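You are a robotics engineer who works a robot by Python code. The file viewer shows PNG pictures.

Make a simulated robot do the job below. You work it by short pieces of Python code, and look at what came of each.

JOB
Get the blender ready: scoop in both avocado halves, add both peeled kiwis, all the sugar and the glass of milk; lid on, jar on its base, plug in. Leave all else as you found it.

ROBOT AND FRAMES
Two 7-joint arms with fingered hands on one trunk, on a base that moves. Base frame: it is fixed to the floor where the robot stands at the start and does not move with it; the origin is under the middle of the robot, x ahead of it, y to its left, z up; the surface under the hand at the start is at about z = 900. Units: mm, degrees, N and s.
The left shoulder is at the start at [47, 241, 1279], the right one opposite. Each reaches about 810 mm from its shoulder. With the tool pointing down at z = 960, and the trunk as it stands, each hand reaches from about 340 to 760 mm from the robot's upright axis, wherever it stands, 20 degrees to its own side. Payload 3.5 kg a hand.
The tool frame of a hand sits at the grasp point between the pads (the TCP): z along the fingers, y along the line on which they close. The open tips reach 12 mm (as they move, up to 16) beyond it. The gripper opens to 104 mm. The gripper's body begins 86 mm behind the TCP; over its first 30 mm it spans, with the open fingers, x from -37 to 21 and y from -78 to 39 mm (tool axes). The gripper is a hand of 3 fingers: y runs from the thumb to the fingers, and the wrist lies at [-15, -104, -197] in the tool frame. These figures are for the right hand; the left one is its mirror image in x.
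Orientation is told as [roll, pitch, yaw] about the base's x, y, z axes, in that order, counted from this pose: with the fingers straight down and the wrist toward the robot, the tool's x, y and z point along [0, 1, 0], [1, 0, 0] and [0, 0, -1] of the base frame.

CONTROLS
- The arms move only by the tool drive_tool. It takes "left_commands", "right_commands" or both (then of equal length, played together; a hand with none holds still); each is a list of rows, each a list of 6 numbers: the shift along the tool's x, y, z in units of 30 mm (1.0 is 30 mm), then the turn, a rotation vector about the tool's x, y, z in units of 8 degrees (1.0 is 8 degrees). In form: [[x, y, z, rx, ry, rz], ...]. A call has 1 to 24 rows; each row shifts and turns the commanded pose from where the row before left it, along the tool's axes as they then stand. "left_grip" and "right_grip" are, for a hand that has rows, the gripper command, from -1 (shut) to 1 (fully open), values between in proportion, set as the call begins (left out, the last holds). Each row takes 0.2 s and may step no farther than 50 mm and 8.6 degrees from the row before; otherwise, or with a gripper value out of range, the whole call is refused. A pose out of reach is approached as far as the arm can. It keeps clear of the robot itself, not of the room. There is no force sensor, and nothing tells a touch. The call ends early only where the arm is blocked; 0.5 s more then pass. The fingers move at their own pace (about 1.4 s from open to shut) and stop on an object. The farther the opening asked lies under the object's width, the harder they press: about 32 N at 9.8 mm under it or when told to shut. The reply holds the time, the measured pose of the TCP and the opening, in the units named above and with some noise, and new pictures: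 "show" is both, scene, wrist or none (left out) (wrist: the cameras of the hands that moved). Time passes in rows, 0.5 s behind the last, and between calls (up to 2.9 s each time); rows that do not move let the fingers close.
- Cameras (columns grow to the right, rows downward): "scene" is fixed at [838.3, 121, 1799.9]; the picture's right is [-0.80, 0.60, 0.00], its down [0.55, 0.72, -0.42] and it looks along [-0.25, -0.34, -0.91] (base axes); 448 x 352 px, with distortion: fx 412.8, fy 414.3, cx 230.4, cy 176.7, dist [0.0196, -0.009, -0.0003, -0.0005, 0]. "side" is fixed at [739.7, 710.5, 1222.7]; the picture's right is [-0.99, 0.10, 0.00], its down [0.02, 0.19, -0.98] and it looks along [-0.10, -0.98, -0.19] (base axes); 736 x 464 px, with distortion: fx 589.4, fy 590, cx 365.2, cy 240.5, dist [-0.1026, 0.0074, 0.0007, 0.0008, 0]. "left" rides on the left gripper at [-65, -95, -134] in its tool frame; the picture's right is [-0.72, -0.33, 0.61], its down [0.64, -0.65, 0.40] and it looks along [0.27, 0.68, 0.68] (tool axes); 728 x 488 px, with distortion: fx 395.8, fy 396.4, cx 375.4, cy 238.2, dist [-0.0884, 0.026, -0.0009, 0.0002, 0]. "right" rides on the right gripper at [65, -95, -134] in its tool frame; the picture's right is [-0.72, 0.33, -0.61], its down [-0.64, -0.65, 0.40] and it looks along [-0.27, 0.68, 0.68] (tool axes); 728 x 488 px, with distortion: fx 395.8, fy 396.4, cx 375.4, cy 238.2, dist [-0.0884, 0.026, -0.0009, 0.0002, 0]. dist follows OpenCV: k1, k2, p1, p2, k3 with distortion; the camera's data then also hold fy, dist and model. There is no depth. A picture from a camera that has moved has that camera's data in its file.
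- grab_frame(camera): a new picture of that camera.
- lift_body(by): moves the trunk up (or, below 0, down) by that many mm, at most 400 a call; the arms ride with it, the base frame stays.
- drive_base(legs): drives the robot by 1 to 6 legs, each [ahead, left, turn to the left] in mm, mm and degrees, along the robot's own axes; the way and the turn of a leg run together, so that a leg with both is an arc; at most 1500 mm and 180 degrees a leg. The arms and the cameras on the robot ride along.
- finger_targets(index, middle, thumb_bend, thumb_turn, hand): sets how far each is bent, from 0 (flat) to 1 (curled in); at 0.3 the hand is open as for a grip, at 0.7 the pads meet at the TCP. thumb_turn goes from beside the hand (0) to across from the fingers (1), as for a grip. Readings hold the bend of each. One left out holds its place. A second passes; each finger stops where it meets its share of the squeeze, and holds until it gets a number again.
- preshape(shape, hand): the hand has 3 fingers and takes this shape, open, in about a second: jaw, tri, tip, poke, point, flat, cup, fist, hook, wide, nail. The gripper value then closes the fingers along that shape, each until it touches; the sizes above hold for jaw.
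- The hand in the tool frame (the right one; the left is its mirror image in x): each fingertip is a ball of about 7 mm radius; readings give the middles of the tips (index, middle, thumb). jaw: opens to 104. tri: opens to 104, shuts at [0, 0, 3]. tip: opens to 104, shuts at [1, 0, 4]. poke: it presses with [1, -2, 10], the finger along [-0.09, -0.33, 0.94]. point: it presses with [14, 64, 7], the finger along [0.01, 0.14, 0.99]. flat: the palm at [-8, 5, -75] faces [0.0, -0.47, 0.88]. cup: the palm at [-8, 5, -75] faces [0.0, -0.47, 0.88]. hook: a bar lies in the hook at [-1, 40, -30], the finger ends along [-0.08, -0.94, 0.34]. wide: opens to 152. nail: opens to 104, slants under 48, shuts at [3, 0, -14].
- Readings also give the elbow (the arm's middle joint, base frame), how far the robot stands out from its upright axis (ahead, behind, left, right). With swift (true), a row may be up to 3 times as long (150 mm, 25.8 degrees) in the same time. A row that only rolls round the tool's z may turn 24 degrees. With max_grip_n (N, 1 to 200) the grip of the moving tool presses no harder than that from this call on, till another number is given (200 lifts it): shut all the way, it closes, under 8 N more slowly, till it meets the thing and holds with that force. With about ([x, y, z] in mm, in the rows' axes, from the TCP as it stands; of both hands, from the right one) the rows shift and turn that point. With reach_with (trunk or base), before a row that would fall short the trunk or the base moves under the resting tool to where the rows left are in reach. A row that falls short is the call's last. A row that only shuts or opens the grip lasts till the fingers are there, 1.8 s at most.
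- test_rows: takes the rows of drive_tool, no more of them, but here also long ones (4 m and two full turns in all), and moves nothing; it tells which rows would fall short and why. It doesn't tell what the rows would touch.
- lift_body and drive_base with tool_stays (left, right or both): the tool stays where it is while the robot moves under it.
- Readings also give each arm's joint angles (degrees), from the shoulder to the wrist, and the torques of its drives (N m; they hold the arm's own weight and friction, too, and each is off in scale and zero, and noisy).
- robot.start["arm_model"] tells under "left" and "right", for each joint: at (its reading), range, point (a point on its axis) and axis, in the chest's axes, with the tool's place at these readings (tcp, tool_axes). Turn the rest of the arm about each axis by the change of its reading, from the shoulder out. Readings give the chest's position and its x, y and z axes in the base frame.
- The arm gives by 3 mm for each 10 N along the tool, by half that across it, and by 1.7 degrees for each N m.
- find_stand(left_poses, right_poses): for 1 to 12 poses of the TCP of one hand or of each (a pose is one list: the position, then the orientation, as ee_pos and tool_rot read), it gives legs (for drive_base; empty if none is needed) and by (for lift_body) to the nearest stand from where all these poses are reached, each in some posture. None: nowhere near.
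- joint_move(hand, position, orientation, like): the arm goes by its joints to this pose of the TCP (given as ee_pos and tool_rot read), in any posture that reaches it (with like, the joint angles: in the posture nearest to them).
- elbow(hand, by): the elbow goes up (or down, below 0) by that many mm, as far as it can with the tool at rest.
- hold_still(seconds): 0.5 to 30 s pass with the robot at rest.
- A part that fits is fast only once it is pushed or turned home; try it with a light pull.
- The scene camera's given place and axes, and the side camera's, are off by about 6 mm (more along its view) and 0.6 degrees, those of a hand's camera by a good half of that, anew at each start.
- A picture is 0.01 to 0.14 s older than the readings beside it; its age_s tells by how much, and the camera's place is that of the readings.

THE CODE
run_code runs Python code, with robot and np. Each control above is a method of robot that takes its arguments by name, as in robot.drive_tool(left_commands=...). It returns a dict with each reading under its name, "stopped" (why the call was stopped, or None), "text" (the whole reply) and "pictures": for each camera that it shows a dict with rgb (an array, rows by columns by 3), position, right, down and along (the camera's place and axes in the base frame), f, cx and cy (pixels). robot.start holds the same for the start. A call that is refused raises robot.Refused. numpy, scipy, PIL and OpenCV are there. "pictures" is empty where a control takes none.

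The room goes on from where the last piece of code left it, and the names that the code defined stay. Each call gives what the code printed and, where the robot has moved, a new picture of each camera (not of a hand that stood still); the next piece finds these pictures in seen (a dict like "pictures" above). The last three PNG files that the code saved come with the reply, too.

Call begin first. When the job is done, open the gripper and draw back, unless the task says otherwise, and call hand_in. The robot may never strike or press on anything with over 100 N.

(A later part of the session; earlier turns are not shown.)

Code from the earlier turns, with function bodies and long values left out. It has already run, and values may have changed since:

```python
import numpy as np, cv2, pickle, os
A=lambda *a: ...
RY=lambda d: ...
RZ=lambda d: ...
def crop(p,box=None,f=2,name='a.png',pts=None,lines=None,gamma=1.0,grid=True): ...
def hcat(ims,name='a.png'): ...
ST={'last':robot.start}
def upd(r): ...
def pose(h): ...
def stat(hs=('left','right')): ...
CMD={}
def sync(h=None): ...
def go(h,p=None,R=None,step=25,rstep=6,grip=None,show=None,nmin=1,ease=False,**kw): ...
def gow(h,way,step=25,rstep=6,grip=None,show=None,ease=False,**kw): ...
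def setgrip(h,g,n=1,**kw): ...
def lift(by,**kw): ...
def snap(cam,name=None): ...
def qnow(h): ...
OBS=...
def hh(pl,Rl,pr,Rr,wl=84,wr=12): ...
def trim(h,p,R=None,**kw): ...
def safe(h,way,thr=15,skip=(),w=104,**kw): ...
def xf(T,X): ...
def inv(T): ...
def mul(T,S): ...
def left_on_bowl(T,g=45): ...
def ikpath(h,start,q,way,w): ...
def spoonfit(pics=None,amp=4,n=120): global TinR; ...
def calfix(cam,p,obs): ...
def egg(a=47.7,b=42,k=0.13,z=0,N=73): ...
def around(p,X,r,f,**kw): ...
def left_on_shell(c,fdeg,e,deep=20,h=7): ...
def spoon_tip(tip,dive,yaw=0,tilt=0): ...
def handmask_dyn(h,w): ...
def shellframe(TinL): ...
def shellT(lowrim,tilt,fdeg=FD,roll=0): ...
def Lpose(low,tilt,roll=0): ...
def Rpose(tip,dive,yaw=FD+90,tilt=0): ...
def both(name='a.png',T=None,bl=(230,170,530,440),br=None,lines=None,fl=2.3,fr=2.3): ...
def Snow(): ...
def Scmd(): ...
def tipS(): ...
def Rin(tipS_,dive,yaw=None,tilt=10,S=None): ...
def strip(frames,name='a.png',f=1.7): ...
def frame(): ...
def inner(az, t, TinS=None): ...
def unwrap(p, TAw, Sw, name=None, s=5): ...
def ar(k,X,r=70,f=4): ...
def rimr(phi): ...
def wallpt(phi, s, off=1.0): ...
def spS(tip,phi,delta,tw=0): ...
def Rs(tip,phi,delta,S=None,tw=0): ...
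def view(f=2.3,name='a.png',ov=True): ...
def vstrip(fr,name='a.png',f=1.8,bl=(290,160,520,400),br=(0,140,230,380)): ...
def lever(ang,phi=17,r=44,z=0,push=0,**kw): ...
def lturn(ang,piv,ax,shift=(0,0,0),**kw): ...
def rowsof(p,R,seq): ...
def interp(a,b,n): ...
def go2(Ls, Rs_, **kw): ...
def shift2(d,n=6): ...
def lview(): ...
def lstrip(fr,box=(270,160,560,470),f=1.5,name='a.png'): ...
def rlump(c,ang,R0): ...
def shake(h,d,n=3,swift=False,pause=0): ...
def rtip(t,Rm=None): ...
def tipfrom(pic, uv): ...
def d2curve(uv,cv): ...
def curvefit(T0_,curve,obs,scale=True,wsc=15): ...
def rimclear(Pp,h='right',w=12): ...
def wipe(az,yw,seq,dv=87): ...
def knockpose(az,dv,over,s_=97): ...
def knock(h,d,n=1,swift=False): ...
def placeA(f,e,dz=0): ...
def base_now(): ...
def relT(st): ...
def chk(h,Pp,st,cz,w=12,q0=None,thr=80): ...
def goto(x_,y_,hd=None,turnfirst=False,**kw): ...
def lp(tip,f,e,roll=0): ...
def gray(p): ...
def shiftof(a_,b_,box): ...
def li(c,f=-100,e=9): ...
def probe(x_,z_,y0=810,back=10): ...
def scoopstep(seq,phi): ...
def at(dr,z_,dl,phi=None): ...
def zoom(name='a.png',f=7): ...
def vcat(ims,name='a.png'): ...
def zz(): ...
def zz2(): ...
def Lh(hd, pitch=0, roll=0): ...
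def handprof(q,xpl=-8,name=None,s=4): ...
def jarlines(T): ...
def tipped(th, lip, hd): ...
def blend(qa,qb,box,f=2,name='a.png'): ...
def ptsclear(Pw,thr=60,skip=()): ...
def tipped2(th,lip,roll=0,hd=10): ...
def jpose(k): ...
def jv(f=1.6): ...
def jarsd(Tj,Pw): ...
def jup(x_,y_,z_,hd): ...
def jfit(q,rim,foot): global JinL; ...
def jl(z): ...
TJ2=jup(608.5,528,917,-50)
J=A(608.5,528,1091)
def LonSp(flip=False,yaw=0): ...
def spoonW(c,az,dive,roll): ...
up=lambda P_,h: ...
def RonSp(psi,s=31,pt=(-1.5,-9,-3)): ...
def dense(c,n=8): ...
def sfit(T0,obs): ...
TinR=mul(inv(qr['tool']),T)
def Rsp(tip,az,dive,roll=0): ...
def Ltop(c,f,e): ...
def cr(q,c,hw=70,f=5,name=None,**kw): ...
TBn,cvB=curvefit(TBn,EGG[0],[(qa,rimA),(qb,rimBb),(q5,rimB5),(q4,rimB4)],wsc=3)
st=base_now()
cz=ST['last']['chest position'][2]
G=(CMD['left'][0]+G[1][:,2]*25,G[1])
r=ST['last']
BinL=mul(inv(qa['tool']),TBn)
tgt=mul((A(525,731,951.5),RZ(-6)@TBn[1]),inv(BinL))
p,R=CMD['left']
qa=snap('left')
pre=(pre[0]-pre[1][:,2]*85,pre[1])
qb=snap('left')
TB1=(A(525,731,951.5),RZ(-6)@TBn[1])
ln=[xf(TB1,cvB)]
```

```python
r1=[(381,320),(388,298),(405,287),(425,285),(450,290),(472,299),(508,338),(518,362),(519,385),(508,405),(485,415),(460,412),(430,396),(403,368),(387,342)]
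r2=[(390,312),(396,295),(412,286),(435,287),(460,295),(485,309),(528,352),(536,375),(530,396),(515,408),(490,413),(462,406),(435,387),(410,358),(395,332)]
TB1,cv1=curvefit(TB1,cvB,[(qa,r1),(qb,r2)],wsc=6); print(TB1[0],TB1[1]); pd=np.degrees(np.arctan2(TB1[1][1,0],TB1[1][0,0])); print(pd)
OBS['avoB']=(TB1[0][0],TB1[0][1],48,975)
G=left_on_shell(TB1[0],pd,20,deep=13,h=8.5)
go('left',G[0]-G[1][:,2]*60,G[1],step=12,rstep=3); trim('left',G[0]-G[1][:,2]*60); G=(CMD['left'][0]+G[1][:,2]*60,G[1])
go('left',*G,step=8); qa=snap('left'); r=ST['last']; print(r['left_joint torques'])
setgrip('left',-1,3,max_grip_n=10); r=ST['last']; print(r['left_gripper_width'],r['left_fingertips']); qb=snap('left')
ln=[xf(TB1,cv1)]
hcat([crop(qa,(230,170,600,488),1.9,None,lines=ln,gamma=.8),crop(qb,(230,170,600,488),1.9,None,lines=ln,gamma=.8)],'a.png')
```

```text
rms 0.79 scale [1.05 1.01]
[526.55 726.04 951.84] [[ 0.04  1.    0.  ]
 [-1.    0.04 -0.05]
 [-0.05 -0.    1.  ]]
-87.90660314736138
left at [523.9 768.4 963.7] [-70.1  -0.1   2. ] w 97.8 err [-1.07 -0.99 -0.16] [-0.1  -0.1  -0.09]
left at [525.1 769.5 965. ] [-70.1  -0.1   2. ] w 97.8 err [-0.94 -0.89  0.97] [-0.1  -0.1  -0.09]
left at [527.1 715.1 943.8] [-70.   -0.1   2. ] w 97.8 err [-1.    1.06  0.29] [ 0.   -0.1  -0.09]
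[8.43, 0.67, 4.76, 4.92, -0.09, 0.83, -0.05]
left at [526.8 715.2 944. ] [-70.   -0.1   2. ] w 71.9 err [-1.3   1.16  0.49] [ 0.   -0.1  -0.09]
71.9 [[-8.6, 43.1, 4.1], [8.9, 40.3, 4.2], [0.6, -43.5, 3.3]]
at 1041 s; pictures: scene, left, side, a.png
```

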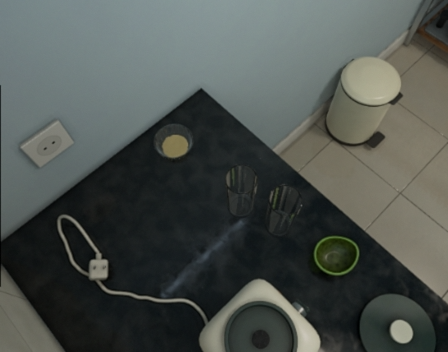

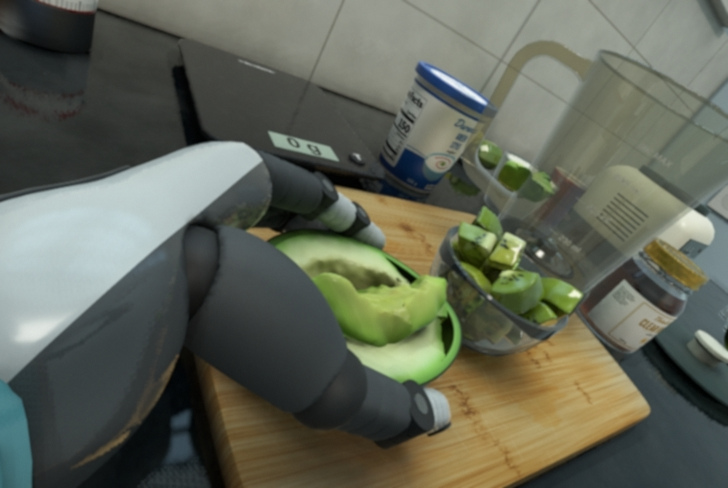

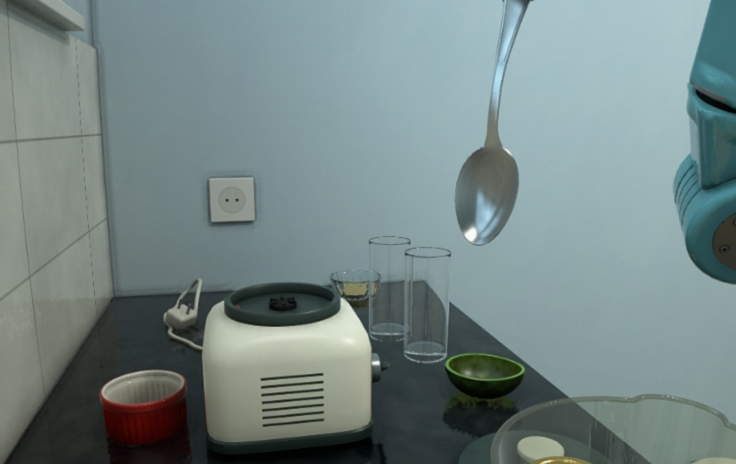

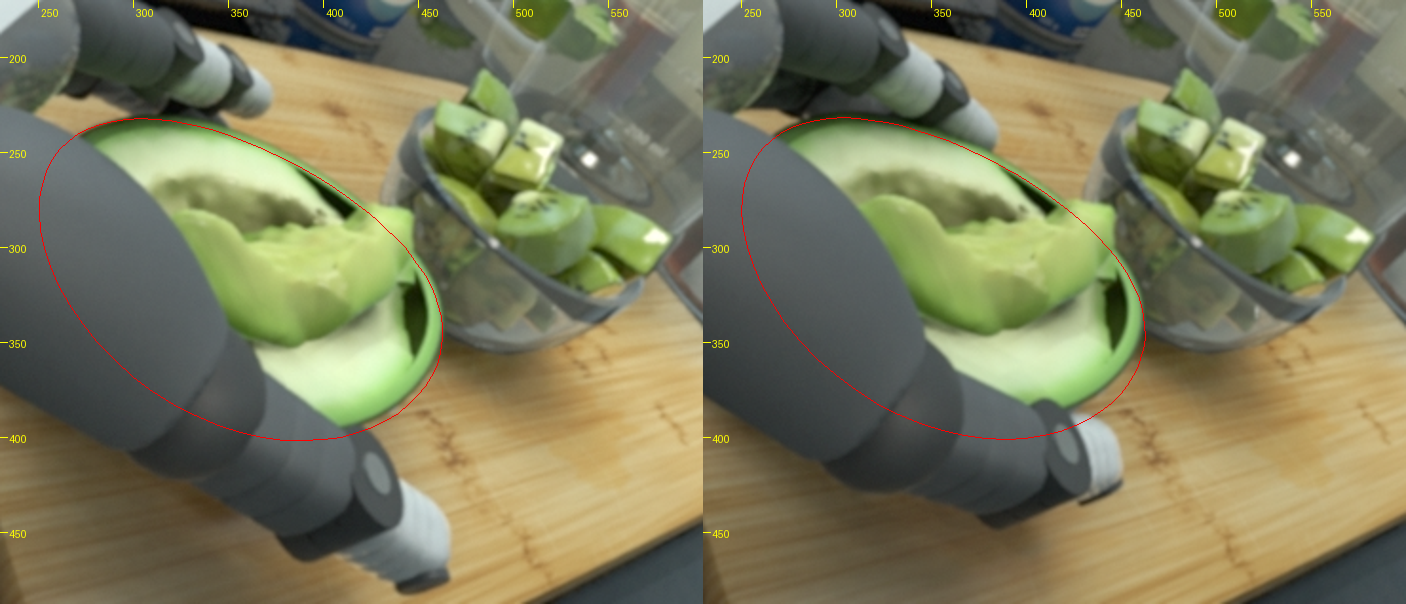

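```python
BinL=mul(inv(qb['tool']),(TB1[0]+A(2,0,0),TB1[1]))
p,R=CMD['left']; go('left',p+A(0,0,15),R,step=5); qc=snap('left'); print(ST['last']['left_gripper_width'])
def Bdump(pitch,f=-80,z=1100,back=14):
    Rb=RZ(f)@RY(pitch); e_=A(np.cos(np.radians(f)),np.sin(np.radians(f)),0); nose=A(J[0],J[1],z)-e_*back
    return mul((nose-Rb@A(48,0,0),Rb),inv(BinL))
for cz_ in (1257,1330):
  for f in (-60,-80):
    q_=qnow('left')
    for pitch,z in ((0,1150),(30,1125),(55,1105),(75,1098)):
        pl=Bdump(pitch,f,z); q_,e_,c_=chk('left',pl,st,cz_,w=75,q0=A(q_)); print(cz_,f,pitch,pl[0].round(),q_,e_,c_,hh(*pl,*pose('right'))[0])
blend(qb,qc,(230,170,600,488),2,'a.png')
```

```text
left at [528.7 714.1 957.4] [-70.1  -0.1   2. ] w 64.8 err [ 0.6   0.06 -1.11] [-0.1  -0.1  -0.09]
64.8
1257 -60 0 [ 581.  572. 1144.] [27, -21, -45, 106, -21, -62, 95] 0.0 {'jar': (33, 'hand8'), 'jarh': (53, 'hand8')} 126
1257 -60 30 [ 582.  570. 1139.] [55, -21, -51, 95, -6, -97, 95] 0.1 {'jar': (27, 'hand8'), 'jarh': (48, 'hand8')} 52
1257 -60 55 [ 587.  562. 1132.] [98, -21, -80, 67, 48, -96, 111] 0.0 {'jar': (21, 'hand8'), 'jarh': (41, 'hand8')} 17
1257 -60 75 [ 592.  553. 1133.] [112, -21, -97, 51, 78, -96, 110] 113.5 {'jar': (22, 'hand8'), 'jarh': (41, 'hand8')} -15
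1257 -80 0 [ 598.  579. 1144.] [43, -5, -44, 101, 18, -54, 88] 0.0 {'jar': (33, 'hand8'), 'jarh': (45, 'hand8')} 174
1257 -80 30 [ 598.  576. 1139.] [61, -10, -49, 93, 20, -83, 83] 0.2 {'jar': (27, 'hand8'), 'jarh': (39, 'hand8')} 98
1257 -80 55 [ 600.  567. 1132.] [77, -21, -55, 73, 22, -96, 75] 0.0 {'jar': (21, 'hand8'), 'jarh': (34, 'hand8')} 35
1257 -80 75 [ 602.  557. 1133.] [100, -21, -79, 57, 52, -93, 82] 47.7 {'jar': (22, 'hand8'), 'jarh': (37, 'hand8')} 18
1330 -60 0 [ 581.  572. 1144.] [16, -21, -40, 99, -23, -47, 92] 0.0 {'jar': (33, 'hand8'), 'jarh': (53, 'hand8')} 126
1330 -60 30 [ 582.  570. 1139.] [40, -21, -50, 91, -15, -85, 91] 0.1 {'jar': (27, 'hand8'), 'jarh': (48, 'hand8')} 52
1330 -60 55 [ 587.  562. 1132.] [84, -21, -82, 65, 37, -92, 111] 0.1 {'jar': (21, 'hand8'), 'jarh': (41, 'hand8')} 17
1330 -60 75 [ 592.  553. 1133.] [98, -21, -98, 51, 67, -95, 111] 118.1 {'jar': (22, 'hand8'), 'jarh': (41, 'hand8')} -15
1330 -80 0 [ 598.  579. 1144.] [35, -3, -45, 93, 18, -41, 83] 0.0 {'jar': (33, 'hand8'), 'jarh': (45, 'hand8')} 174
1330 -80 30 [ 598.  576. 1139.] [50, -9, -50, 89, 15, -73, 80] 0.0 {'jar': (27, 'hand8'), 'jarh': (39, 'hand8')} 98
1330 -80 55 [ 600.  567. 1132.] [65, -20, -56, 71, 15, -89, 73] 0.0 {'jar': (21, 'hand8'), 'jarh': (34, 'hand8')} 35
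1330 -80 75 [ 602.  557. 1133.] [96, -21, -95, 52, 60, -84, 88] 72.7 {'jar': (22, 'hand8'), 'jarh': (37, 'hand8')} 18
at 1042 s; pictures: scene, left, side, a.png
```

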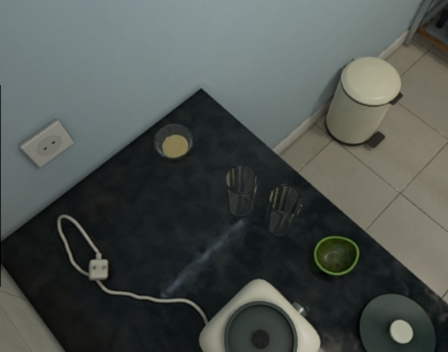

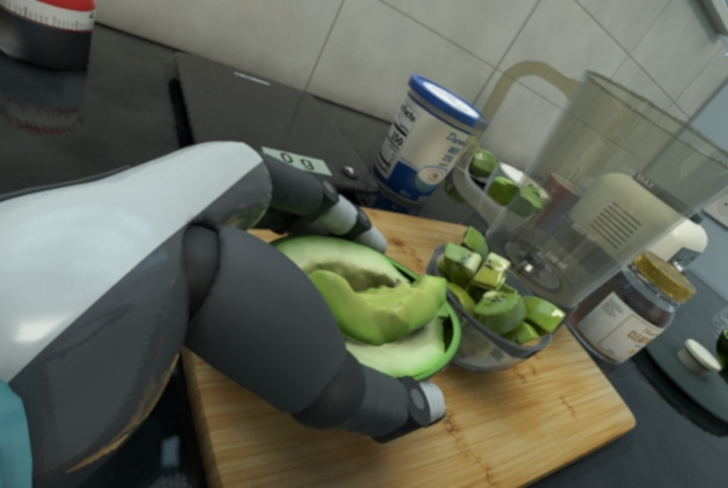

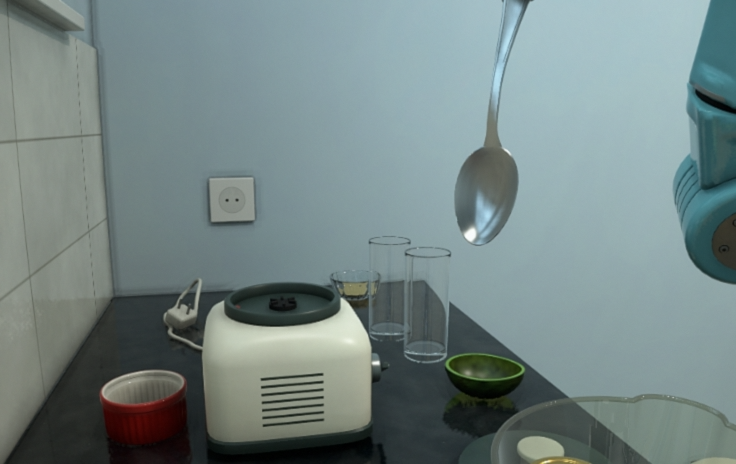

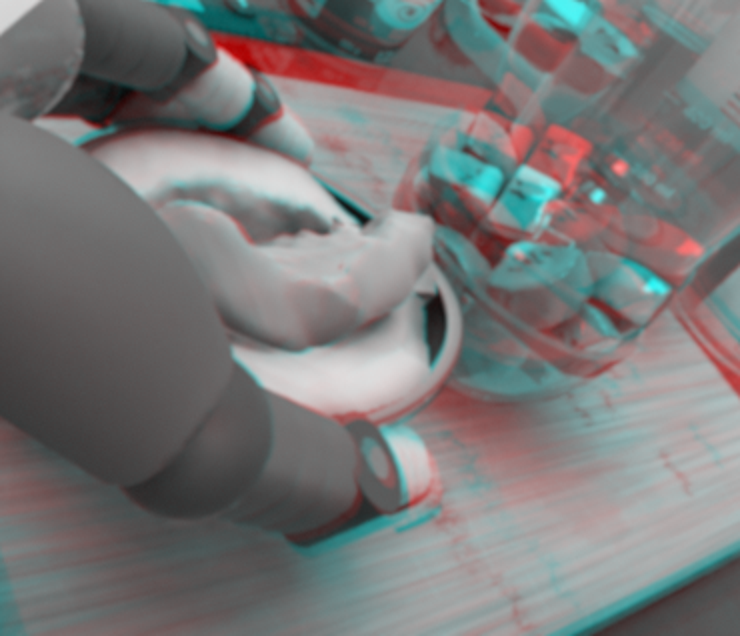

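```python
p,R=CMD['left']; safe('left',[(p+A(0,15,100),R),(p+A(10,20,200),R)],thr=10,w=70,skip=('avoB',),step=18,ease=True); OBS.pop('avoB')
print(ST['last']['left_gripper_width'])
lift(50,tool_stays='left'); sync('left'); sync('right')
goto(85,555,7); sync('left'); sync('right'); stat(); st=base_now(); cz=ST['last']['chest position'][2]
for f in (-80,-90):
    q_=qnow('left')
    for pitch,z in ((0,1150),(30,1125),(55,1105),(75,1098),(85,1098)):
        pl=Bdump(pitch,f,z); q_,e_,c_=chk('left',pl,st,cz,w=75,q0=A(q_)); print(f,pitch,pl[0].round(),q_,e_,c_,hh(*pl,*pose('right'))[0])
```

```text
left at [ 538.7  733.2 1158.7] [-70.1  -0.1   2. ] w 64.4 err [ 0.6  -0.84  0.19] [-0.1  -0.1  -0.09]
64.4
base [87.2, 555.3, 7.3]
left [545.4, 591.9, 1158.7] [-70.1, -0.1, 2.0] w 63.9 q [43.0, 34.4, -47.4, 117.6, 50.3, -39.0, 83.1] elb [256.3, 972.0, 1118.8]
right [649.7, 273.7, 1348.3] [-40.1, -19.5, 35.6] w 2.0 q [65.9, 44.8, -14.6, 119.8, 36.8, -99.4, -9.0] elb [391.2, 144.1, 1230.2]
t 1057.4 base [87.2, 555.3, 7.3] chest [109.9, 559.1, 1306.5]
-80 0 [ 598.  579. 1144.] [41, 25, -46, 110, 37, -38, 89] 0.0 {'jar': (33, 'hand8'), 'jarh': (45, 'hand8')} 313
-80 30 [ 598.  576. 1139.] [59, 21, -55, 109, 36, -70, 87] 0.0 {'jar': (27, 'hand8'), 'jarh': (39, 'hand8')} 245
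-80 55 [ 600.  567. 1132.] [74, 10, -64, 99, 37, -91, 81] 0.0 {'jar': (21, 'hand8'), 'jarh': (34, 'hand8')} 175
-80 75 [ 602.  557. 1133.] [83, -2, -72, 84, 39, -102, 74] 0.0 {'jar': (22, 'hand8'), 'jarh': (37, 'hand8')} 132
-80 85 [ 603.  551. 1135.] [87, -9, -76, 74, 39, -105, 69] 0.0 {'jar': (24, 'hand8'), 'jarh': (41, 'hand8')} 119
-90 0 [ 607.  580. 1144.] [51, 29, -54, 100, 66, -29, 68] 0.0 {'jar': (33, 'hand8'), 'jarh': (43, 'hand8')} 321
-90 30 [ 607.  578. 1139.] [66, 25, -60, 102, 52, -58, 76] 0.1 {'jar': (27, 'hand8'), 'jarh': (37, 'hand8')} 265
-90 55 [ 607.  568. 1132.] [79, 14, -70, 96, 48, -79, 74] 0.0 {'jar': (21, 'hand8'), 'jarh': (33, 'hand8')} 192
-90 75 [ 607.  557. 1133.] [88, 2, -78, 86, 47, -92, 70] 0.0 {'jar': (22, 'hand8'), 'jarh': (37, 'hand8')} 144
-90 85 [ 607.  551. 1135.] [91, -5, -82, 78, 47, -96, 66] 0.0 {'jar': (24, 'hand8'), 'jarh': (42, 'hand8')} 129
at 1057 s; pictures: scene, right, left, side
```

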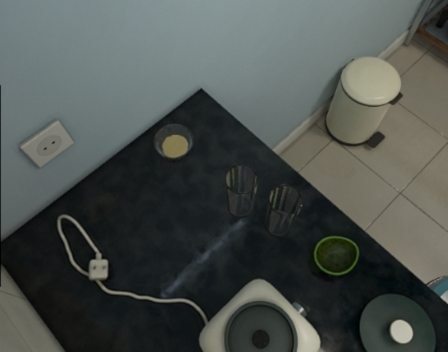

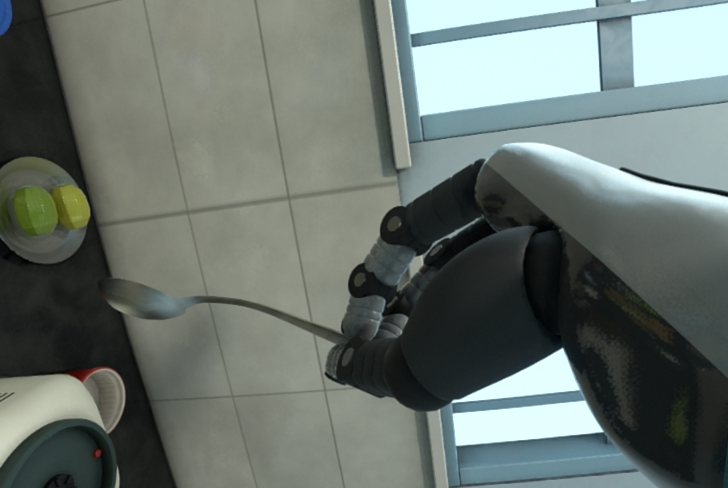

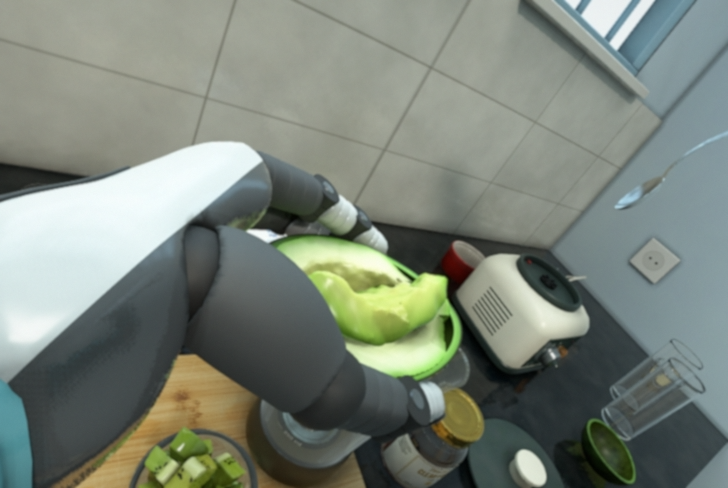

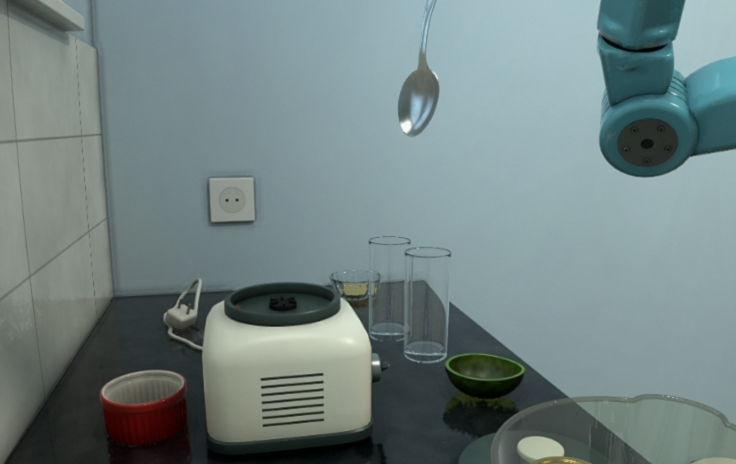

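```python
ims=[]
safe('left',[Bdump(0,-85,1150),Bdump(25,-85,1126)],thr=10,w=70,step=10,rstep=3,ease=True)
def lv(): 
    q=snap('left'); return crop(q,(200,170,640,488),1.5,None,gamma=.8,lines=jarlines(TJ2)[:1])
ims.append(lv())
safe('left',[Bdump(42,-85,1110)],thr=10,w=70,step=8,rstep=2); ims.append(lv())
hcat(ims,'a.png'); print(ST['last']['left_gripper_width'])
```

```text
left at [ 602.3  578.5 1136.4] [-48.   -0.1   4.7] w 64.2 err [-0.22  0.27 -0.15] [-0.22  0.01 -0.14]
left at [ 602.1  573.5 1131.2] [-30.8   0.    4.9] w 64.2 err [-0.83 -0.06  0.42] [-0.02  0.07  0.09]
64.2
at 1065 s; pictures: scene, left, side, a.png
```

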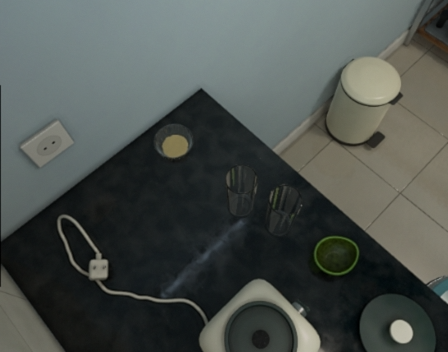

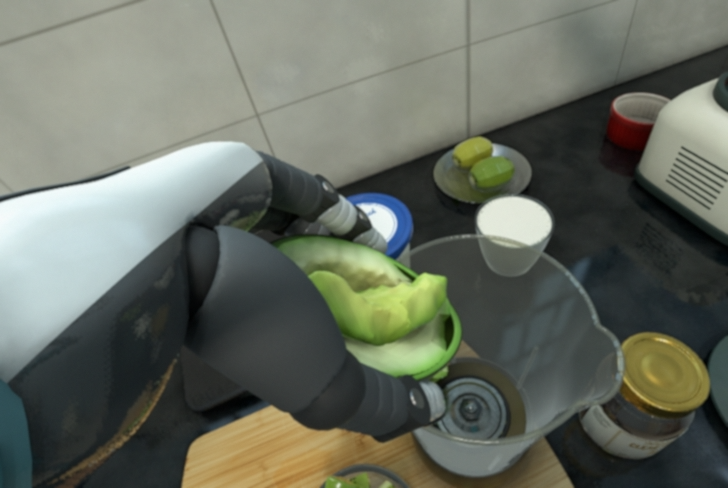

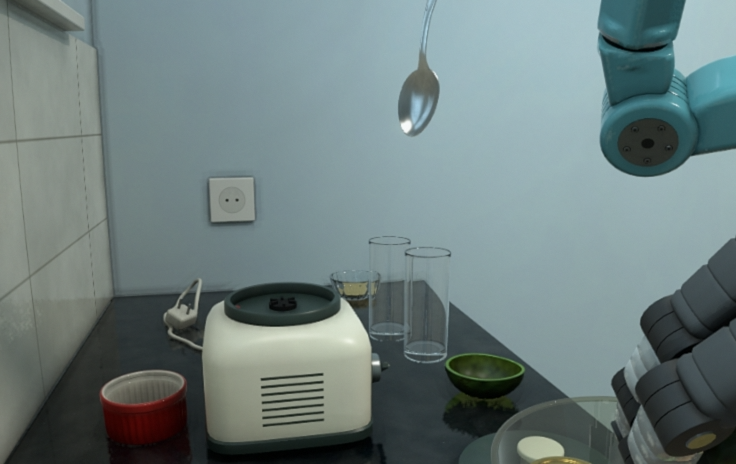

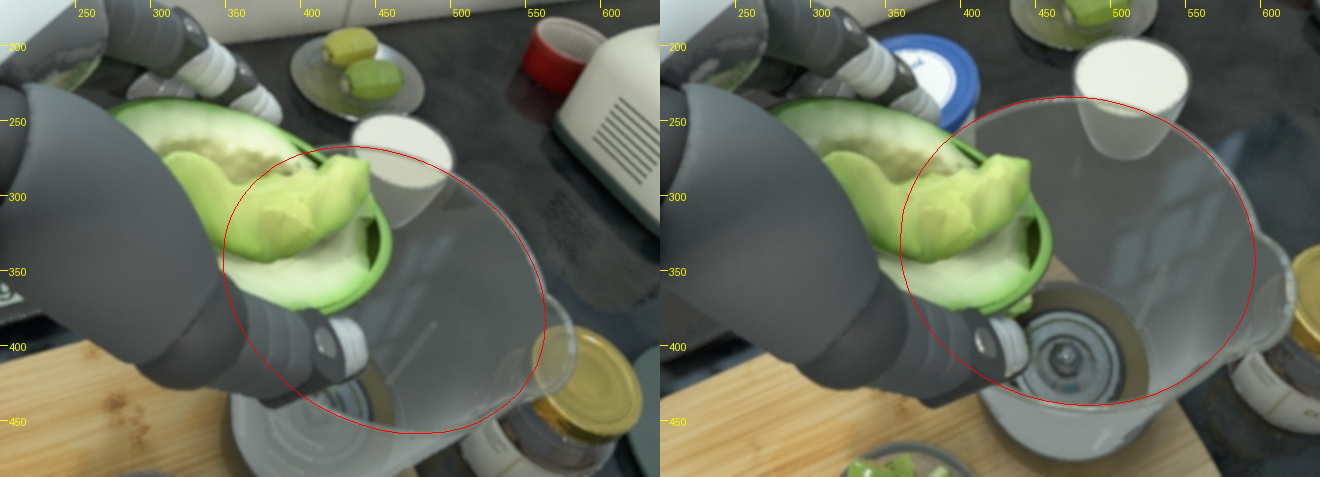

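```python
ims=[]
safe('left',[Bdump(56,-85,1100)],thr=10,w=70,step=8,rstep=2); ims.append(lv())
safe('left',[Bdump(70,-85,1094)],thr=10,w=70,step=8,rstep=2); ims.append(lv())
hcat(ims,'a.png'); print(ST['last']['left_gripper_width'])
```

```text
left at [ 602.7  568.8 1128.6] [-16.9   0.1   4.9] w 64.2 err [-0.75  1.19  0.73] [-0.13  0.12  0.1 ]
left at [ 603.8  560.  1127.2] [-2.6  0.2  4.9] w 64.1 err [-0.3  -0.13 -0.11] [0.17 0.19 0.1 ]
64.1
at 1069 s; pictures: scene, left, side, a.png
```

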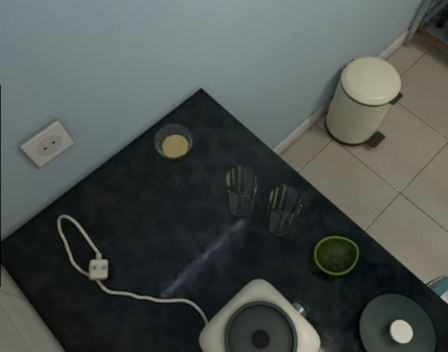

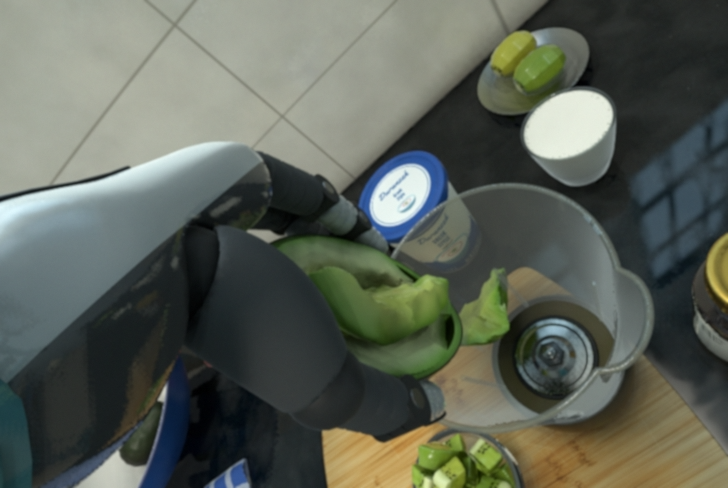

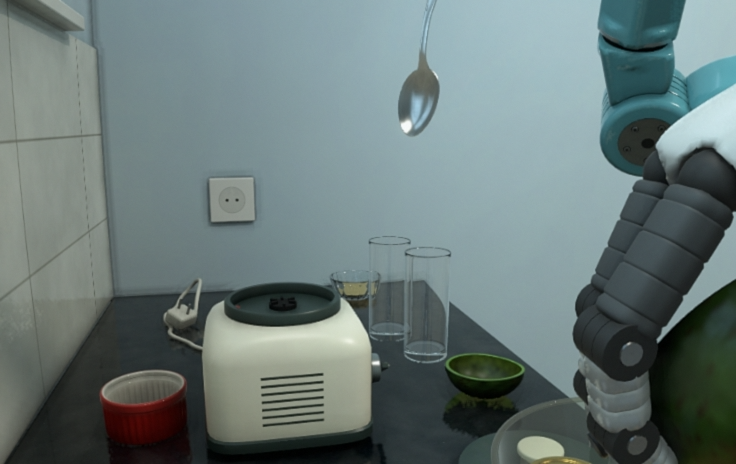

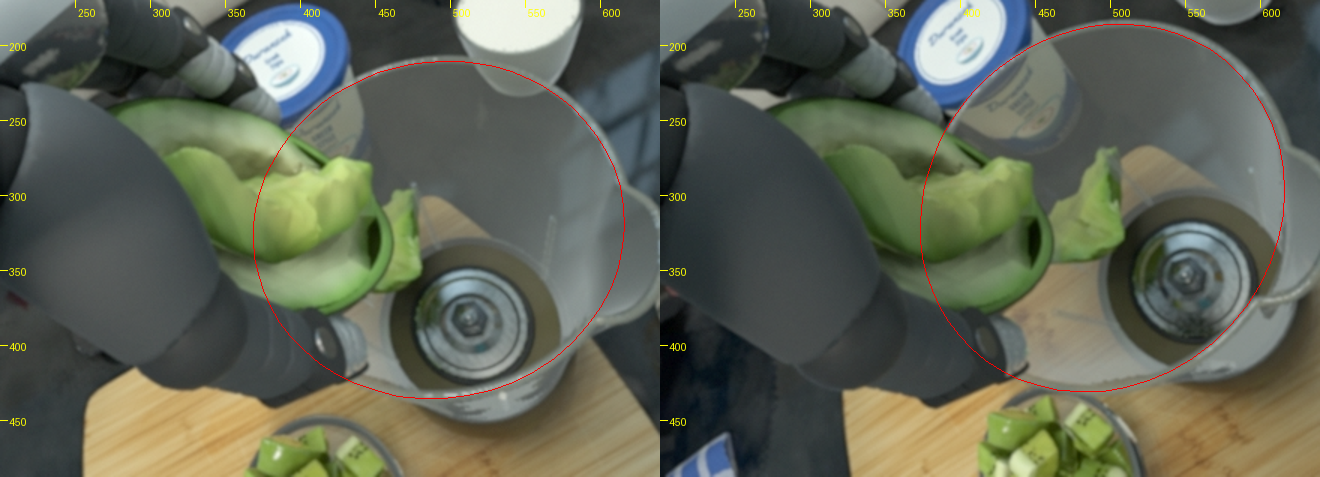

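```python
ims=[]
safe('left',[Bdump(85,-88,1094,10)],thr=10,w=70,step=8,rstep=2); ims.append(lv())
print(chk('left',Bdump(97,-90,1094,12),st,cz,w=70))
safe('left',[Bdump(97,-90,1094,12)],thr=10,w=70,step=8,rstep=2); upd(robot.hold_still(seconds=1.5)); ims.append(lv())
hcat(ims,'a.png'); print(ST['last']['left_gripper_width'])
```

```text
left at [ 605.4  547.  1130.8] [12.1  0.2  1.8] w 64.1 err [-0.85 -0.08 -0.14] [-0.12  0.12 -0.01]
([95, -14, -89, 67, 48, -99, 61], 0.0, {'jar': (22, 'hand8'), 'jarh': (46, 'hand8')})
left at [ 605.5  540.8 1132.6] [23.8  0.2 -0.3] w 64.1 err [-1.42 -0.46  0.57] [-0.42  0.09 -0.13]
64.1
at 1074 s; pictures: scene, left, side, a.png
```

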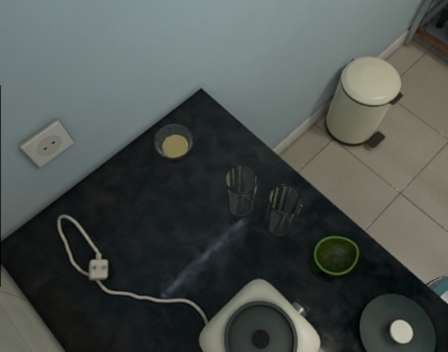

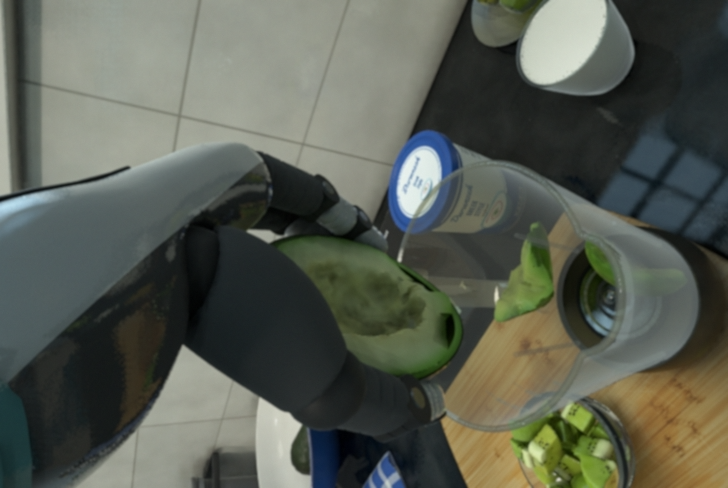

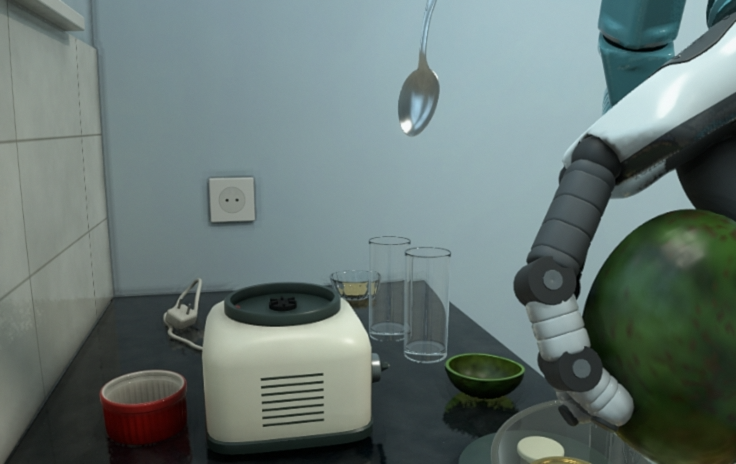

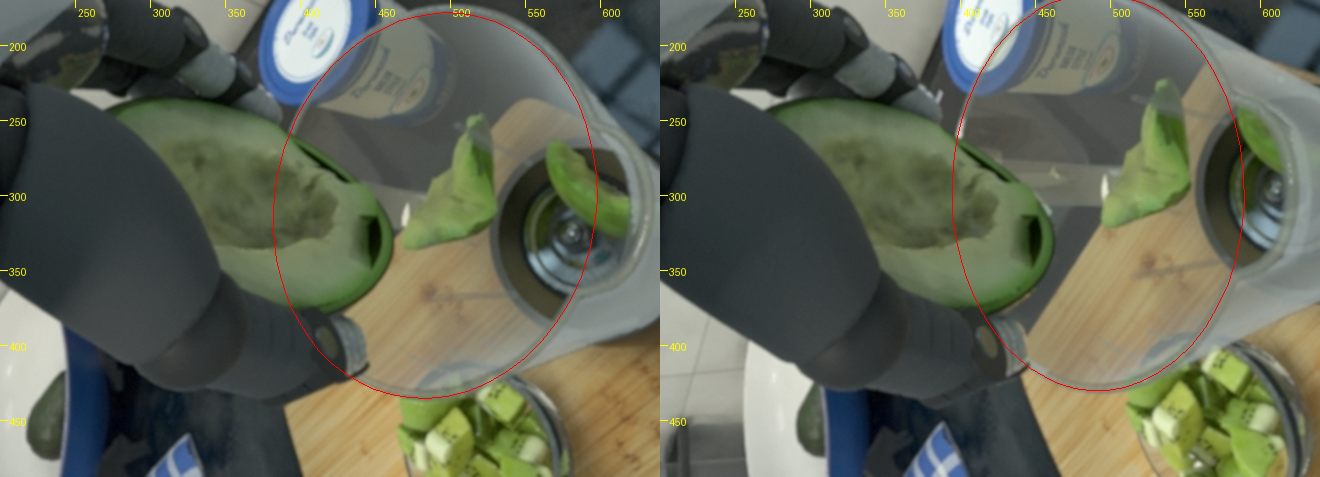

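```python
safe('left',[Bdump(70,-88,1100),Bdump(35,-85,1130),Bdump(0,-88,1165)],thr=10,w=70,step=15,rstep=5)
Bc=A(512,730,951.5)
def Bon(c,f,dz=0): return mul((A(c)+A(0,0,dz),RZ(f)),inv(BinL))
def Rsc(Tb,tipb,dl,phi=0): return mul(mul(Tb,spS(tipb,phi,dl)),inv(TinR))
def Rdump(az,dv,z=1075,off=0):
    R=RZ(az)@RY(dv); c=A(J[0],J[1],z)+A(np.cos(np.radians(az)),np.sin(np.radians(az)),0)*off
    return mul((c-R@A(143,0,15),R),inv(TinR))
for st_,cz_ in (((60,690,7),1300),((65,620,7),1300),((40,700,-10),1300)):
  for f in (-110,-125):
    Tb=(Bc,RZ(f)); pl=Bon(Bc,f); print(st_,f,'L',chk('left',pl,st_,cz_,w=70,q0=A(55,20,-60,70,110,-40,0)))
    q_=A(60,30,-30,120,10,-90,0)
    for tb,dl in (((42,0,0),95),((30,0,-22),65),((8,0,-29),40),((-20,0,-24),22)):
        pr=Rsc(Tb,tb,dl); q_,e_,c_=chk('right',pr,st_,cz_,w=10,q0=A(q_)); print('   ',dl,pr[0].round(),q_,e_,c_,hh(*pl,*pr)[0])
  for az in (40,60):
    print('  dump',az,[chk('right',Rdump(az,dv,z),st_,cz_,w=10,q0=A(60,30,-30,120,10,-90,0)) for dv,z in ((30,1130),(120,1085))])
```

```text
left at [ 604.2  580.2 1160. ] [-72.7  -0.2   2. ] w 63.8 err [-0.92  0.69  0.89] [ 0.08 -0.02  0.09]
(60, 690, 7) -110 L ([36, 23, -53, 72, 122, -42, -12], 0.0, {'counter': (28, 'hand8'), 'kbowl': (20, 'hand8')})
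    95 [ 512.  710. 1089.] [50, 11, -63, 124, -1, -105, 0] 0.1 {} 91
    65 [ 492.  654. 1060.] [26, 36, -60, 140, -22, -71, 25] 0.0 {'kbowl': (61, 'hand11')} 109
    40 [ 482.  627. 1020.] [0, 42, -48, 130, -67, -39, 72] 0.0 {'kbowl': (28, 'hand11'), 'jar': (76, 'hand8')} 98
    22 [483. 629. 990.] [-3, 36, -49, 112, -108, -44, 121] 0.0 {'counter': (50, 'hand1'), 'kbowl': (8, 'hand8'), 'jar': (76, 'hand8')} 81
(60, 690, 7) -125 L ([46, 15, -55, 51, 126, -64, -22], 0.0, {'counter': (28, 'hand8'), 'kbowl': (13, 'hand8')})
    95 [ 507.  711. 1089.] [39, -3, -56, 117, -24, -112, -8] 0.1 {} 91
    65 [ 473.  662. 1060.] [19, 19, -61, 137, -41, -86, 19] 0.0 {'kbowl': (71, 'hand8')} 109
    40 [ 456.  638. 1020.] [3, 32, -62, 129, -74, -64, 65] 0.1 {'kbowl': (46, 'hand8')} 98
    22 [458. 640. 990.] [2, 30, -64, 111, -99, -67, 101] 0.0 {'counter': (57, 'hand9'), 'kbowl': (31, 'hand8')} 81
  dump 40 [([4, 48, -26, 142, -52, -63, 67], 27.6, {}), ([86, 15, -68, 80, 30, -112, -3], 0.0, {'jar': (69, 'hand8'), 'jarh': (78, 'hand8')})]
  dump 60 [([-11, 38, 14, 139, 11, -24, 23], 0.1, {}), ([73, 17, -53, 97, 21, -112, -22], 0.0, {'jar': (69, 'hand8'), 'jarh': (77, 'hand8')})]
(65, 620, 7) -110 L ([35, 30, -49, 71, 127, -49, -17], 0.1, {'counter': (28, 'hand8'), 'kbowl': (20, 'hand8')})
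    95 [ 512.  710. 1089.] [53, -1, -68, 111, -4, -105, 3] 0.0 {} 91
    65 [ 492.  654. 1060.] [35, 23, -71, 132, -26, -79, 27] 0.0 {'kbowl': (61, 'hand11')} 109
    40 [ 482.  627. 1020.] [17, 34, -68, 125, -64, -54, 68] 0.0 {'kbowl': (28, 'hand11'), 'jar': (76, 'hand8')} 98
    22 [483. 629. 990.] [13, 30, -69, 108, -96, -55, 108] 0.0 {'counter': (50, 'hand1'), 'kbowl': (8, 'hand8'), 'jar': (76, 'hand8')} 81
(65, 620, 7) -125 L ([45, 22, -52, 50, 128, -71, -25], 0.0, {'counter': (28, 'hand8'), 'kbowl': (13, 'hand8')})
    95 [ 507.  711. 1089.] [43, -14, -60, 102, -26, -110, -2] 0.0 {} 91
    65 [ 473.  662. 1060.] [27, 8, -70, 126, -44, -92, 23] 0.0 {'kbowl': (71, 'hand8')} 109
    40 [ 456.  638. 1020.] [16, 21, -77, 121, -72, -76, 62] 0.0 {'kbowl': (46, 'hand8')} 98
    22 [458. 640. 990.] [15, 20, -79, 104, -92, -78, 95] 0.0 {'counter': (57, 'hand9'), 'kbowl': (31, 'hand8')} 81
  dump 40 [([11, 27, -36, 142, -56, -67, 47], 17.9, {}), ([89, 4, -72, 68, 32, -111, 1], 0.0, {'jar': (69, 'hand8'), 'jarh': (78, 'hand8')})]
  dump 60 [([-1, 42, -8, 142, -19, -36, 46], 3.2, {}), ([76, 6, -56, 87, 18, -112, -19], 0.0, {'jar': (69, 'hand8'), 'jarh': (77, 'hand8')})]
(40, 700, -10) -110 L ([22, 40, -42, 85, 128, -33, -14], 0.0, {'counter': (28, 'hand8'), 'kbowl': (20, 'hand8')})
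    95 [ 512.  710. 1089.] [55, -2, -68, 107, 5, -90, -5] 0.0 {} 91
    65 [ 492.  654. 1060.] [35, 22, -62, 125, -9, -58, 13] 0.0 {'kbowl': (61, 'hand11')} 109
    40 [ 482.  627. 1020.] [8, 23, -44, 116, -36, -16, 37] 0.1 {'kbowl': (28, 'hand11'), 'jar': (76, 'hand8')} 98
    22 [483. 629. 990.] [-8, 0, -21, 100, -44, 22, 38] 0.0 {'counter': (50, 'hand1'), 'kbowl': (8, 'hand8'), 'jar': (76, 'hand8')} 81
(40, 700, -10) -125 L ([33, 35, -46, 70, 131, -53, -20], 0.0, {'counter': (28, 'hand8'), 'kbowl': (13, 'hand8')})
    95 [ 507.  711. 1089.] [56, -9, -70, 100, -4, -101, 5] 0.0 {} 91
    65 [ 473.  662. 1060.] [40, 14, -75, 124, -26, -81, 28] 0.0 {'kbowl': (71, 'hand8')} 109
    40 [ 456.  638. 1020.] [24, 26, -76, 119, -62, -58, 66] 0.0 {'kbowl': (46, 'hand8')} 98
    22 [458. 640. 990.] [20, 23, -77, 102, -92, -59, 105] 0.0 {'counter': (57, 'hand9'), 'kbowl': (31, 'hand8')} 81
  dump 40 [([19, 21, -27, 131, -28, -47, 34], 0.0, {}), ([87, -17, -56, 40, 14, -92, -20], 0.0, {'jar': (69, 'hand8'), 'jarh': (78, 'hand8')})]
  dump 60 [([22, 33, -17, 120, 19, -23, 11], 0.0, {}), ([81, -5, -59, 69, 22, -94, -29], 0.0, {'jar': (69, 'hand8'), 'jarh': (77, 'hand8')})]
at 1079 s; pictures: scene, left, side
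```

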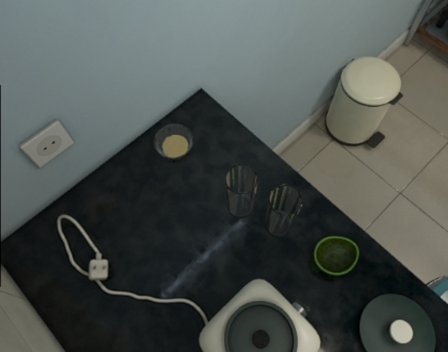

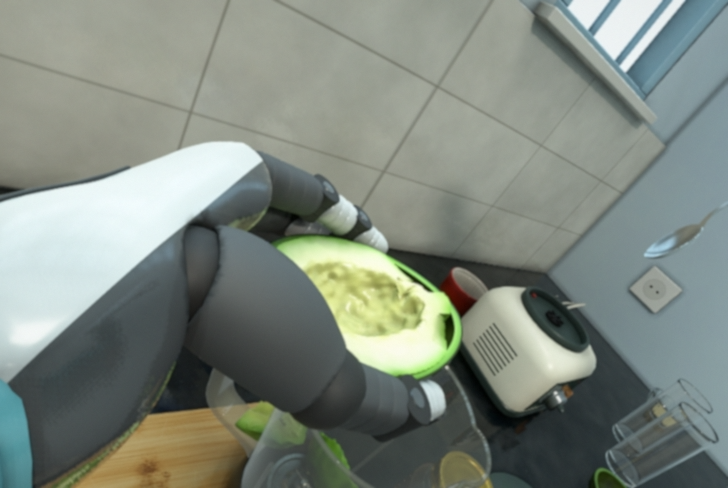

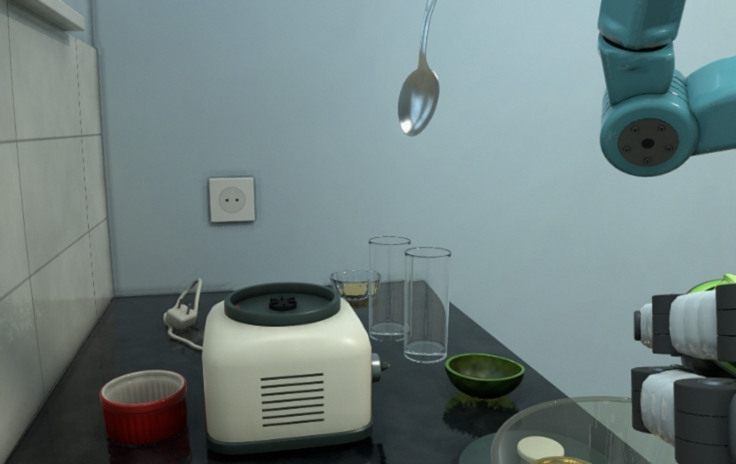

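```python
goto(40,700,-10); sync('left'); sync('right'); st=base_now(); cz=ST['last']['chest position'][2]; stat()
Bc=A(505,735,951.5); FB=-122
safe('left',[Bon(Bc,FB+15,190),Bon(Bc,FB,60),Bon(Bc,FB,10)],thr=8,w=70,step=18,rstep=4,ease=True)
for dz in (4,1,-1.5):
    go('left',*Bon(Bc,FB,dz),step=3); r=ST['last']; print(dz,mul(pose('left'),BinL)[0],r['left_joint torques'],r['left_gripper_width'])
ql=snap('left'); crop(ql,(230,170,600,488),2.5,'a.png',lines=[xf(mul(ql['tool'],BinL),cv1)],gamma=.9)
```

```text
base [36.7, 700.1, -10.0]
left [540.1, 570.6, 1158.9] [-72.6, -0.2, -15.5] w 63.8 q [57.4, 32.6, -61.7, 101.9, 58.0, -25.5, 82.9] elb [366.5, 1026.6, 1161.1]
right [490.4, 264.7, 1348.0] [-40.0, -19.5, 18.2] w 2.0 q [65.7, 44.8, -14.6, 119.8, 36.7, -99.3, -9.0] elb [204.2, 219.2, 1230.7]
t 1087.4 base [36.7, 700.1, -10.0] chest [59.1, 697.7, 1308.4]
left at [498.1 725.8 956.7] [-72.7  -0.2 -31.8] w 63.4 err [-0.04 -1.21  1.09] [ 0.06 -0.06  0.29]
left at [499.  726.5 949.7] [-72.6  -0.2 -31.8] w 63.4 err [ 0.86 -0.51  0.09] [ 0.14 -0.11  0.29]
4 [505.8  734.51 955.62] [10.39, 3.68, 4.82, 4.09, 0.91, -0.21, -0.09] 63.4
left at [499.3 727.4 947.3] [-72.7  -0.2 -31.8] w 63.4 err [1.16 0.39 0.69] [ 0.06 -0.06  0.29]
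1 [506.11 735.42 953.2 ] [10.47, 3.52, 5.01, 3.74, 0.94, -0.19, -0.1] 63.4
left at [498.8 727.5 945.5] [-72.7  -0.2 -31.8] w 63.4 err [0.66 0.49 1.39] [ 0.06 -0.06  0.29]
-1.5 [505.61 735.52 951.4 ] [10.16, 3.48, 4.62, 3.98, 0.83, -0.16, -0.1] 63.4
at 1097 s; pictures: scene, right, left, side, a.png
```

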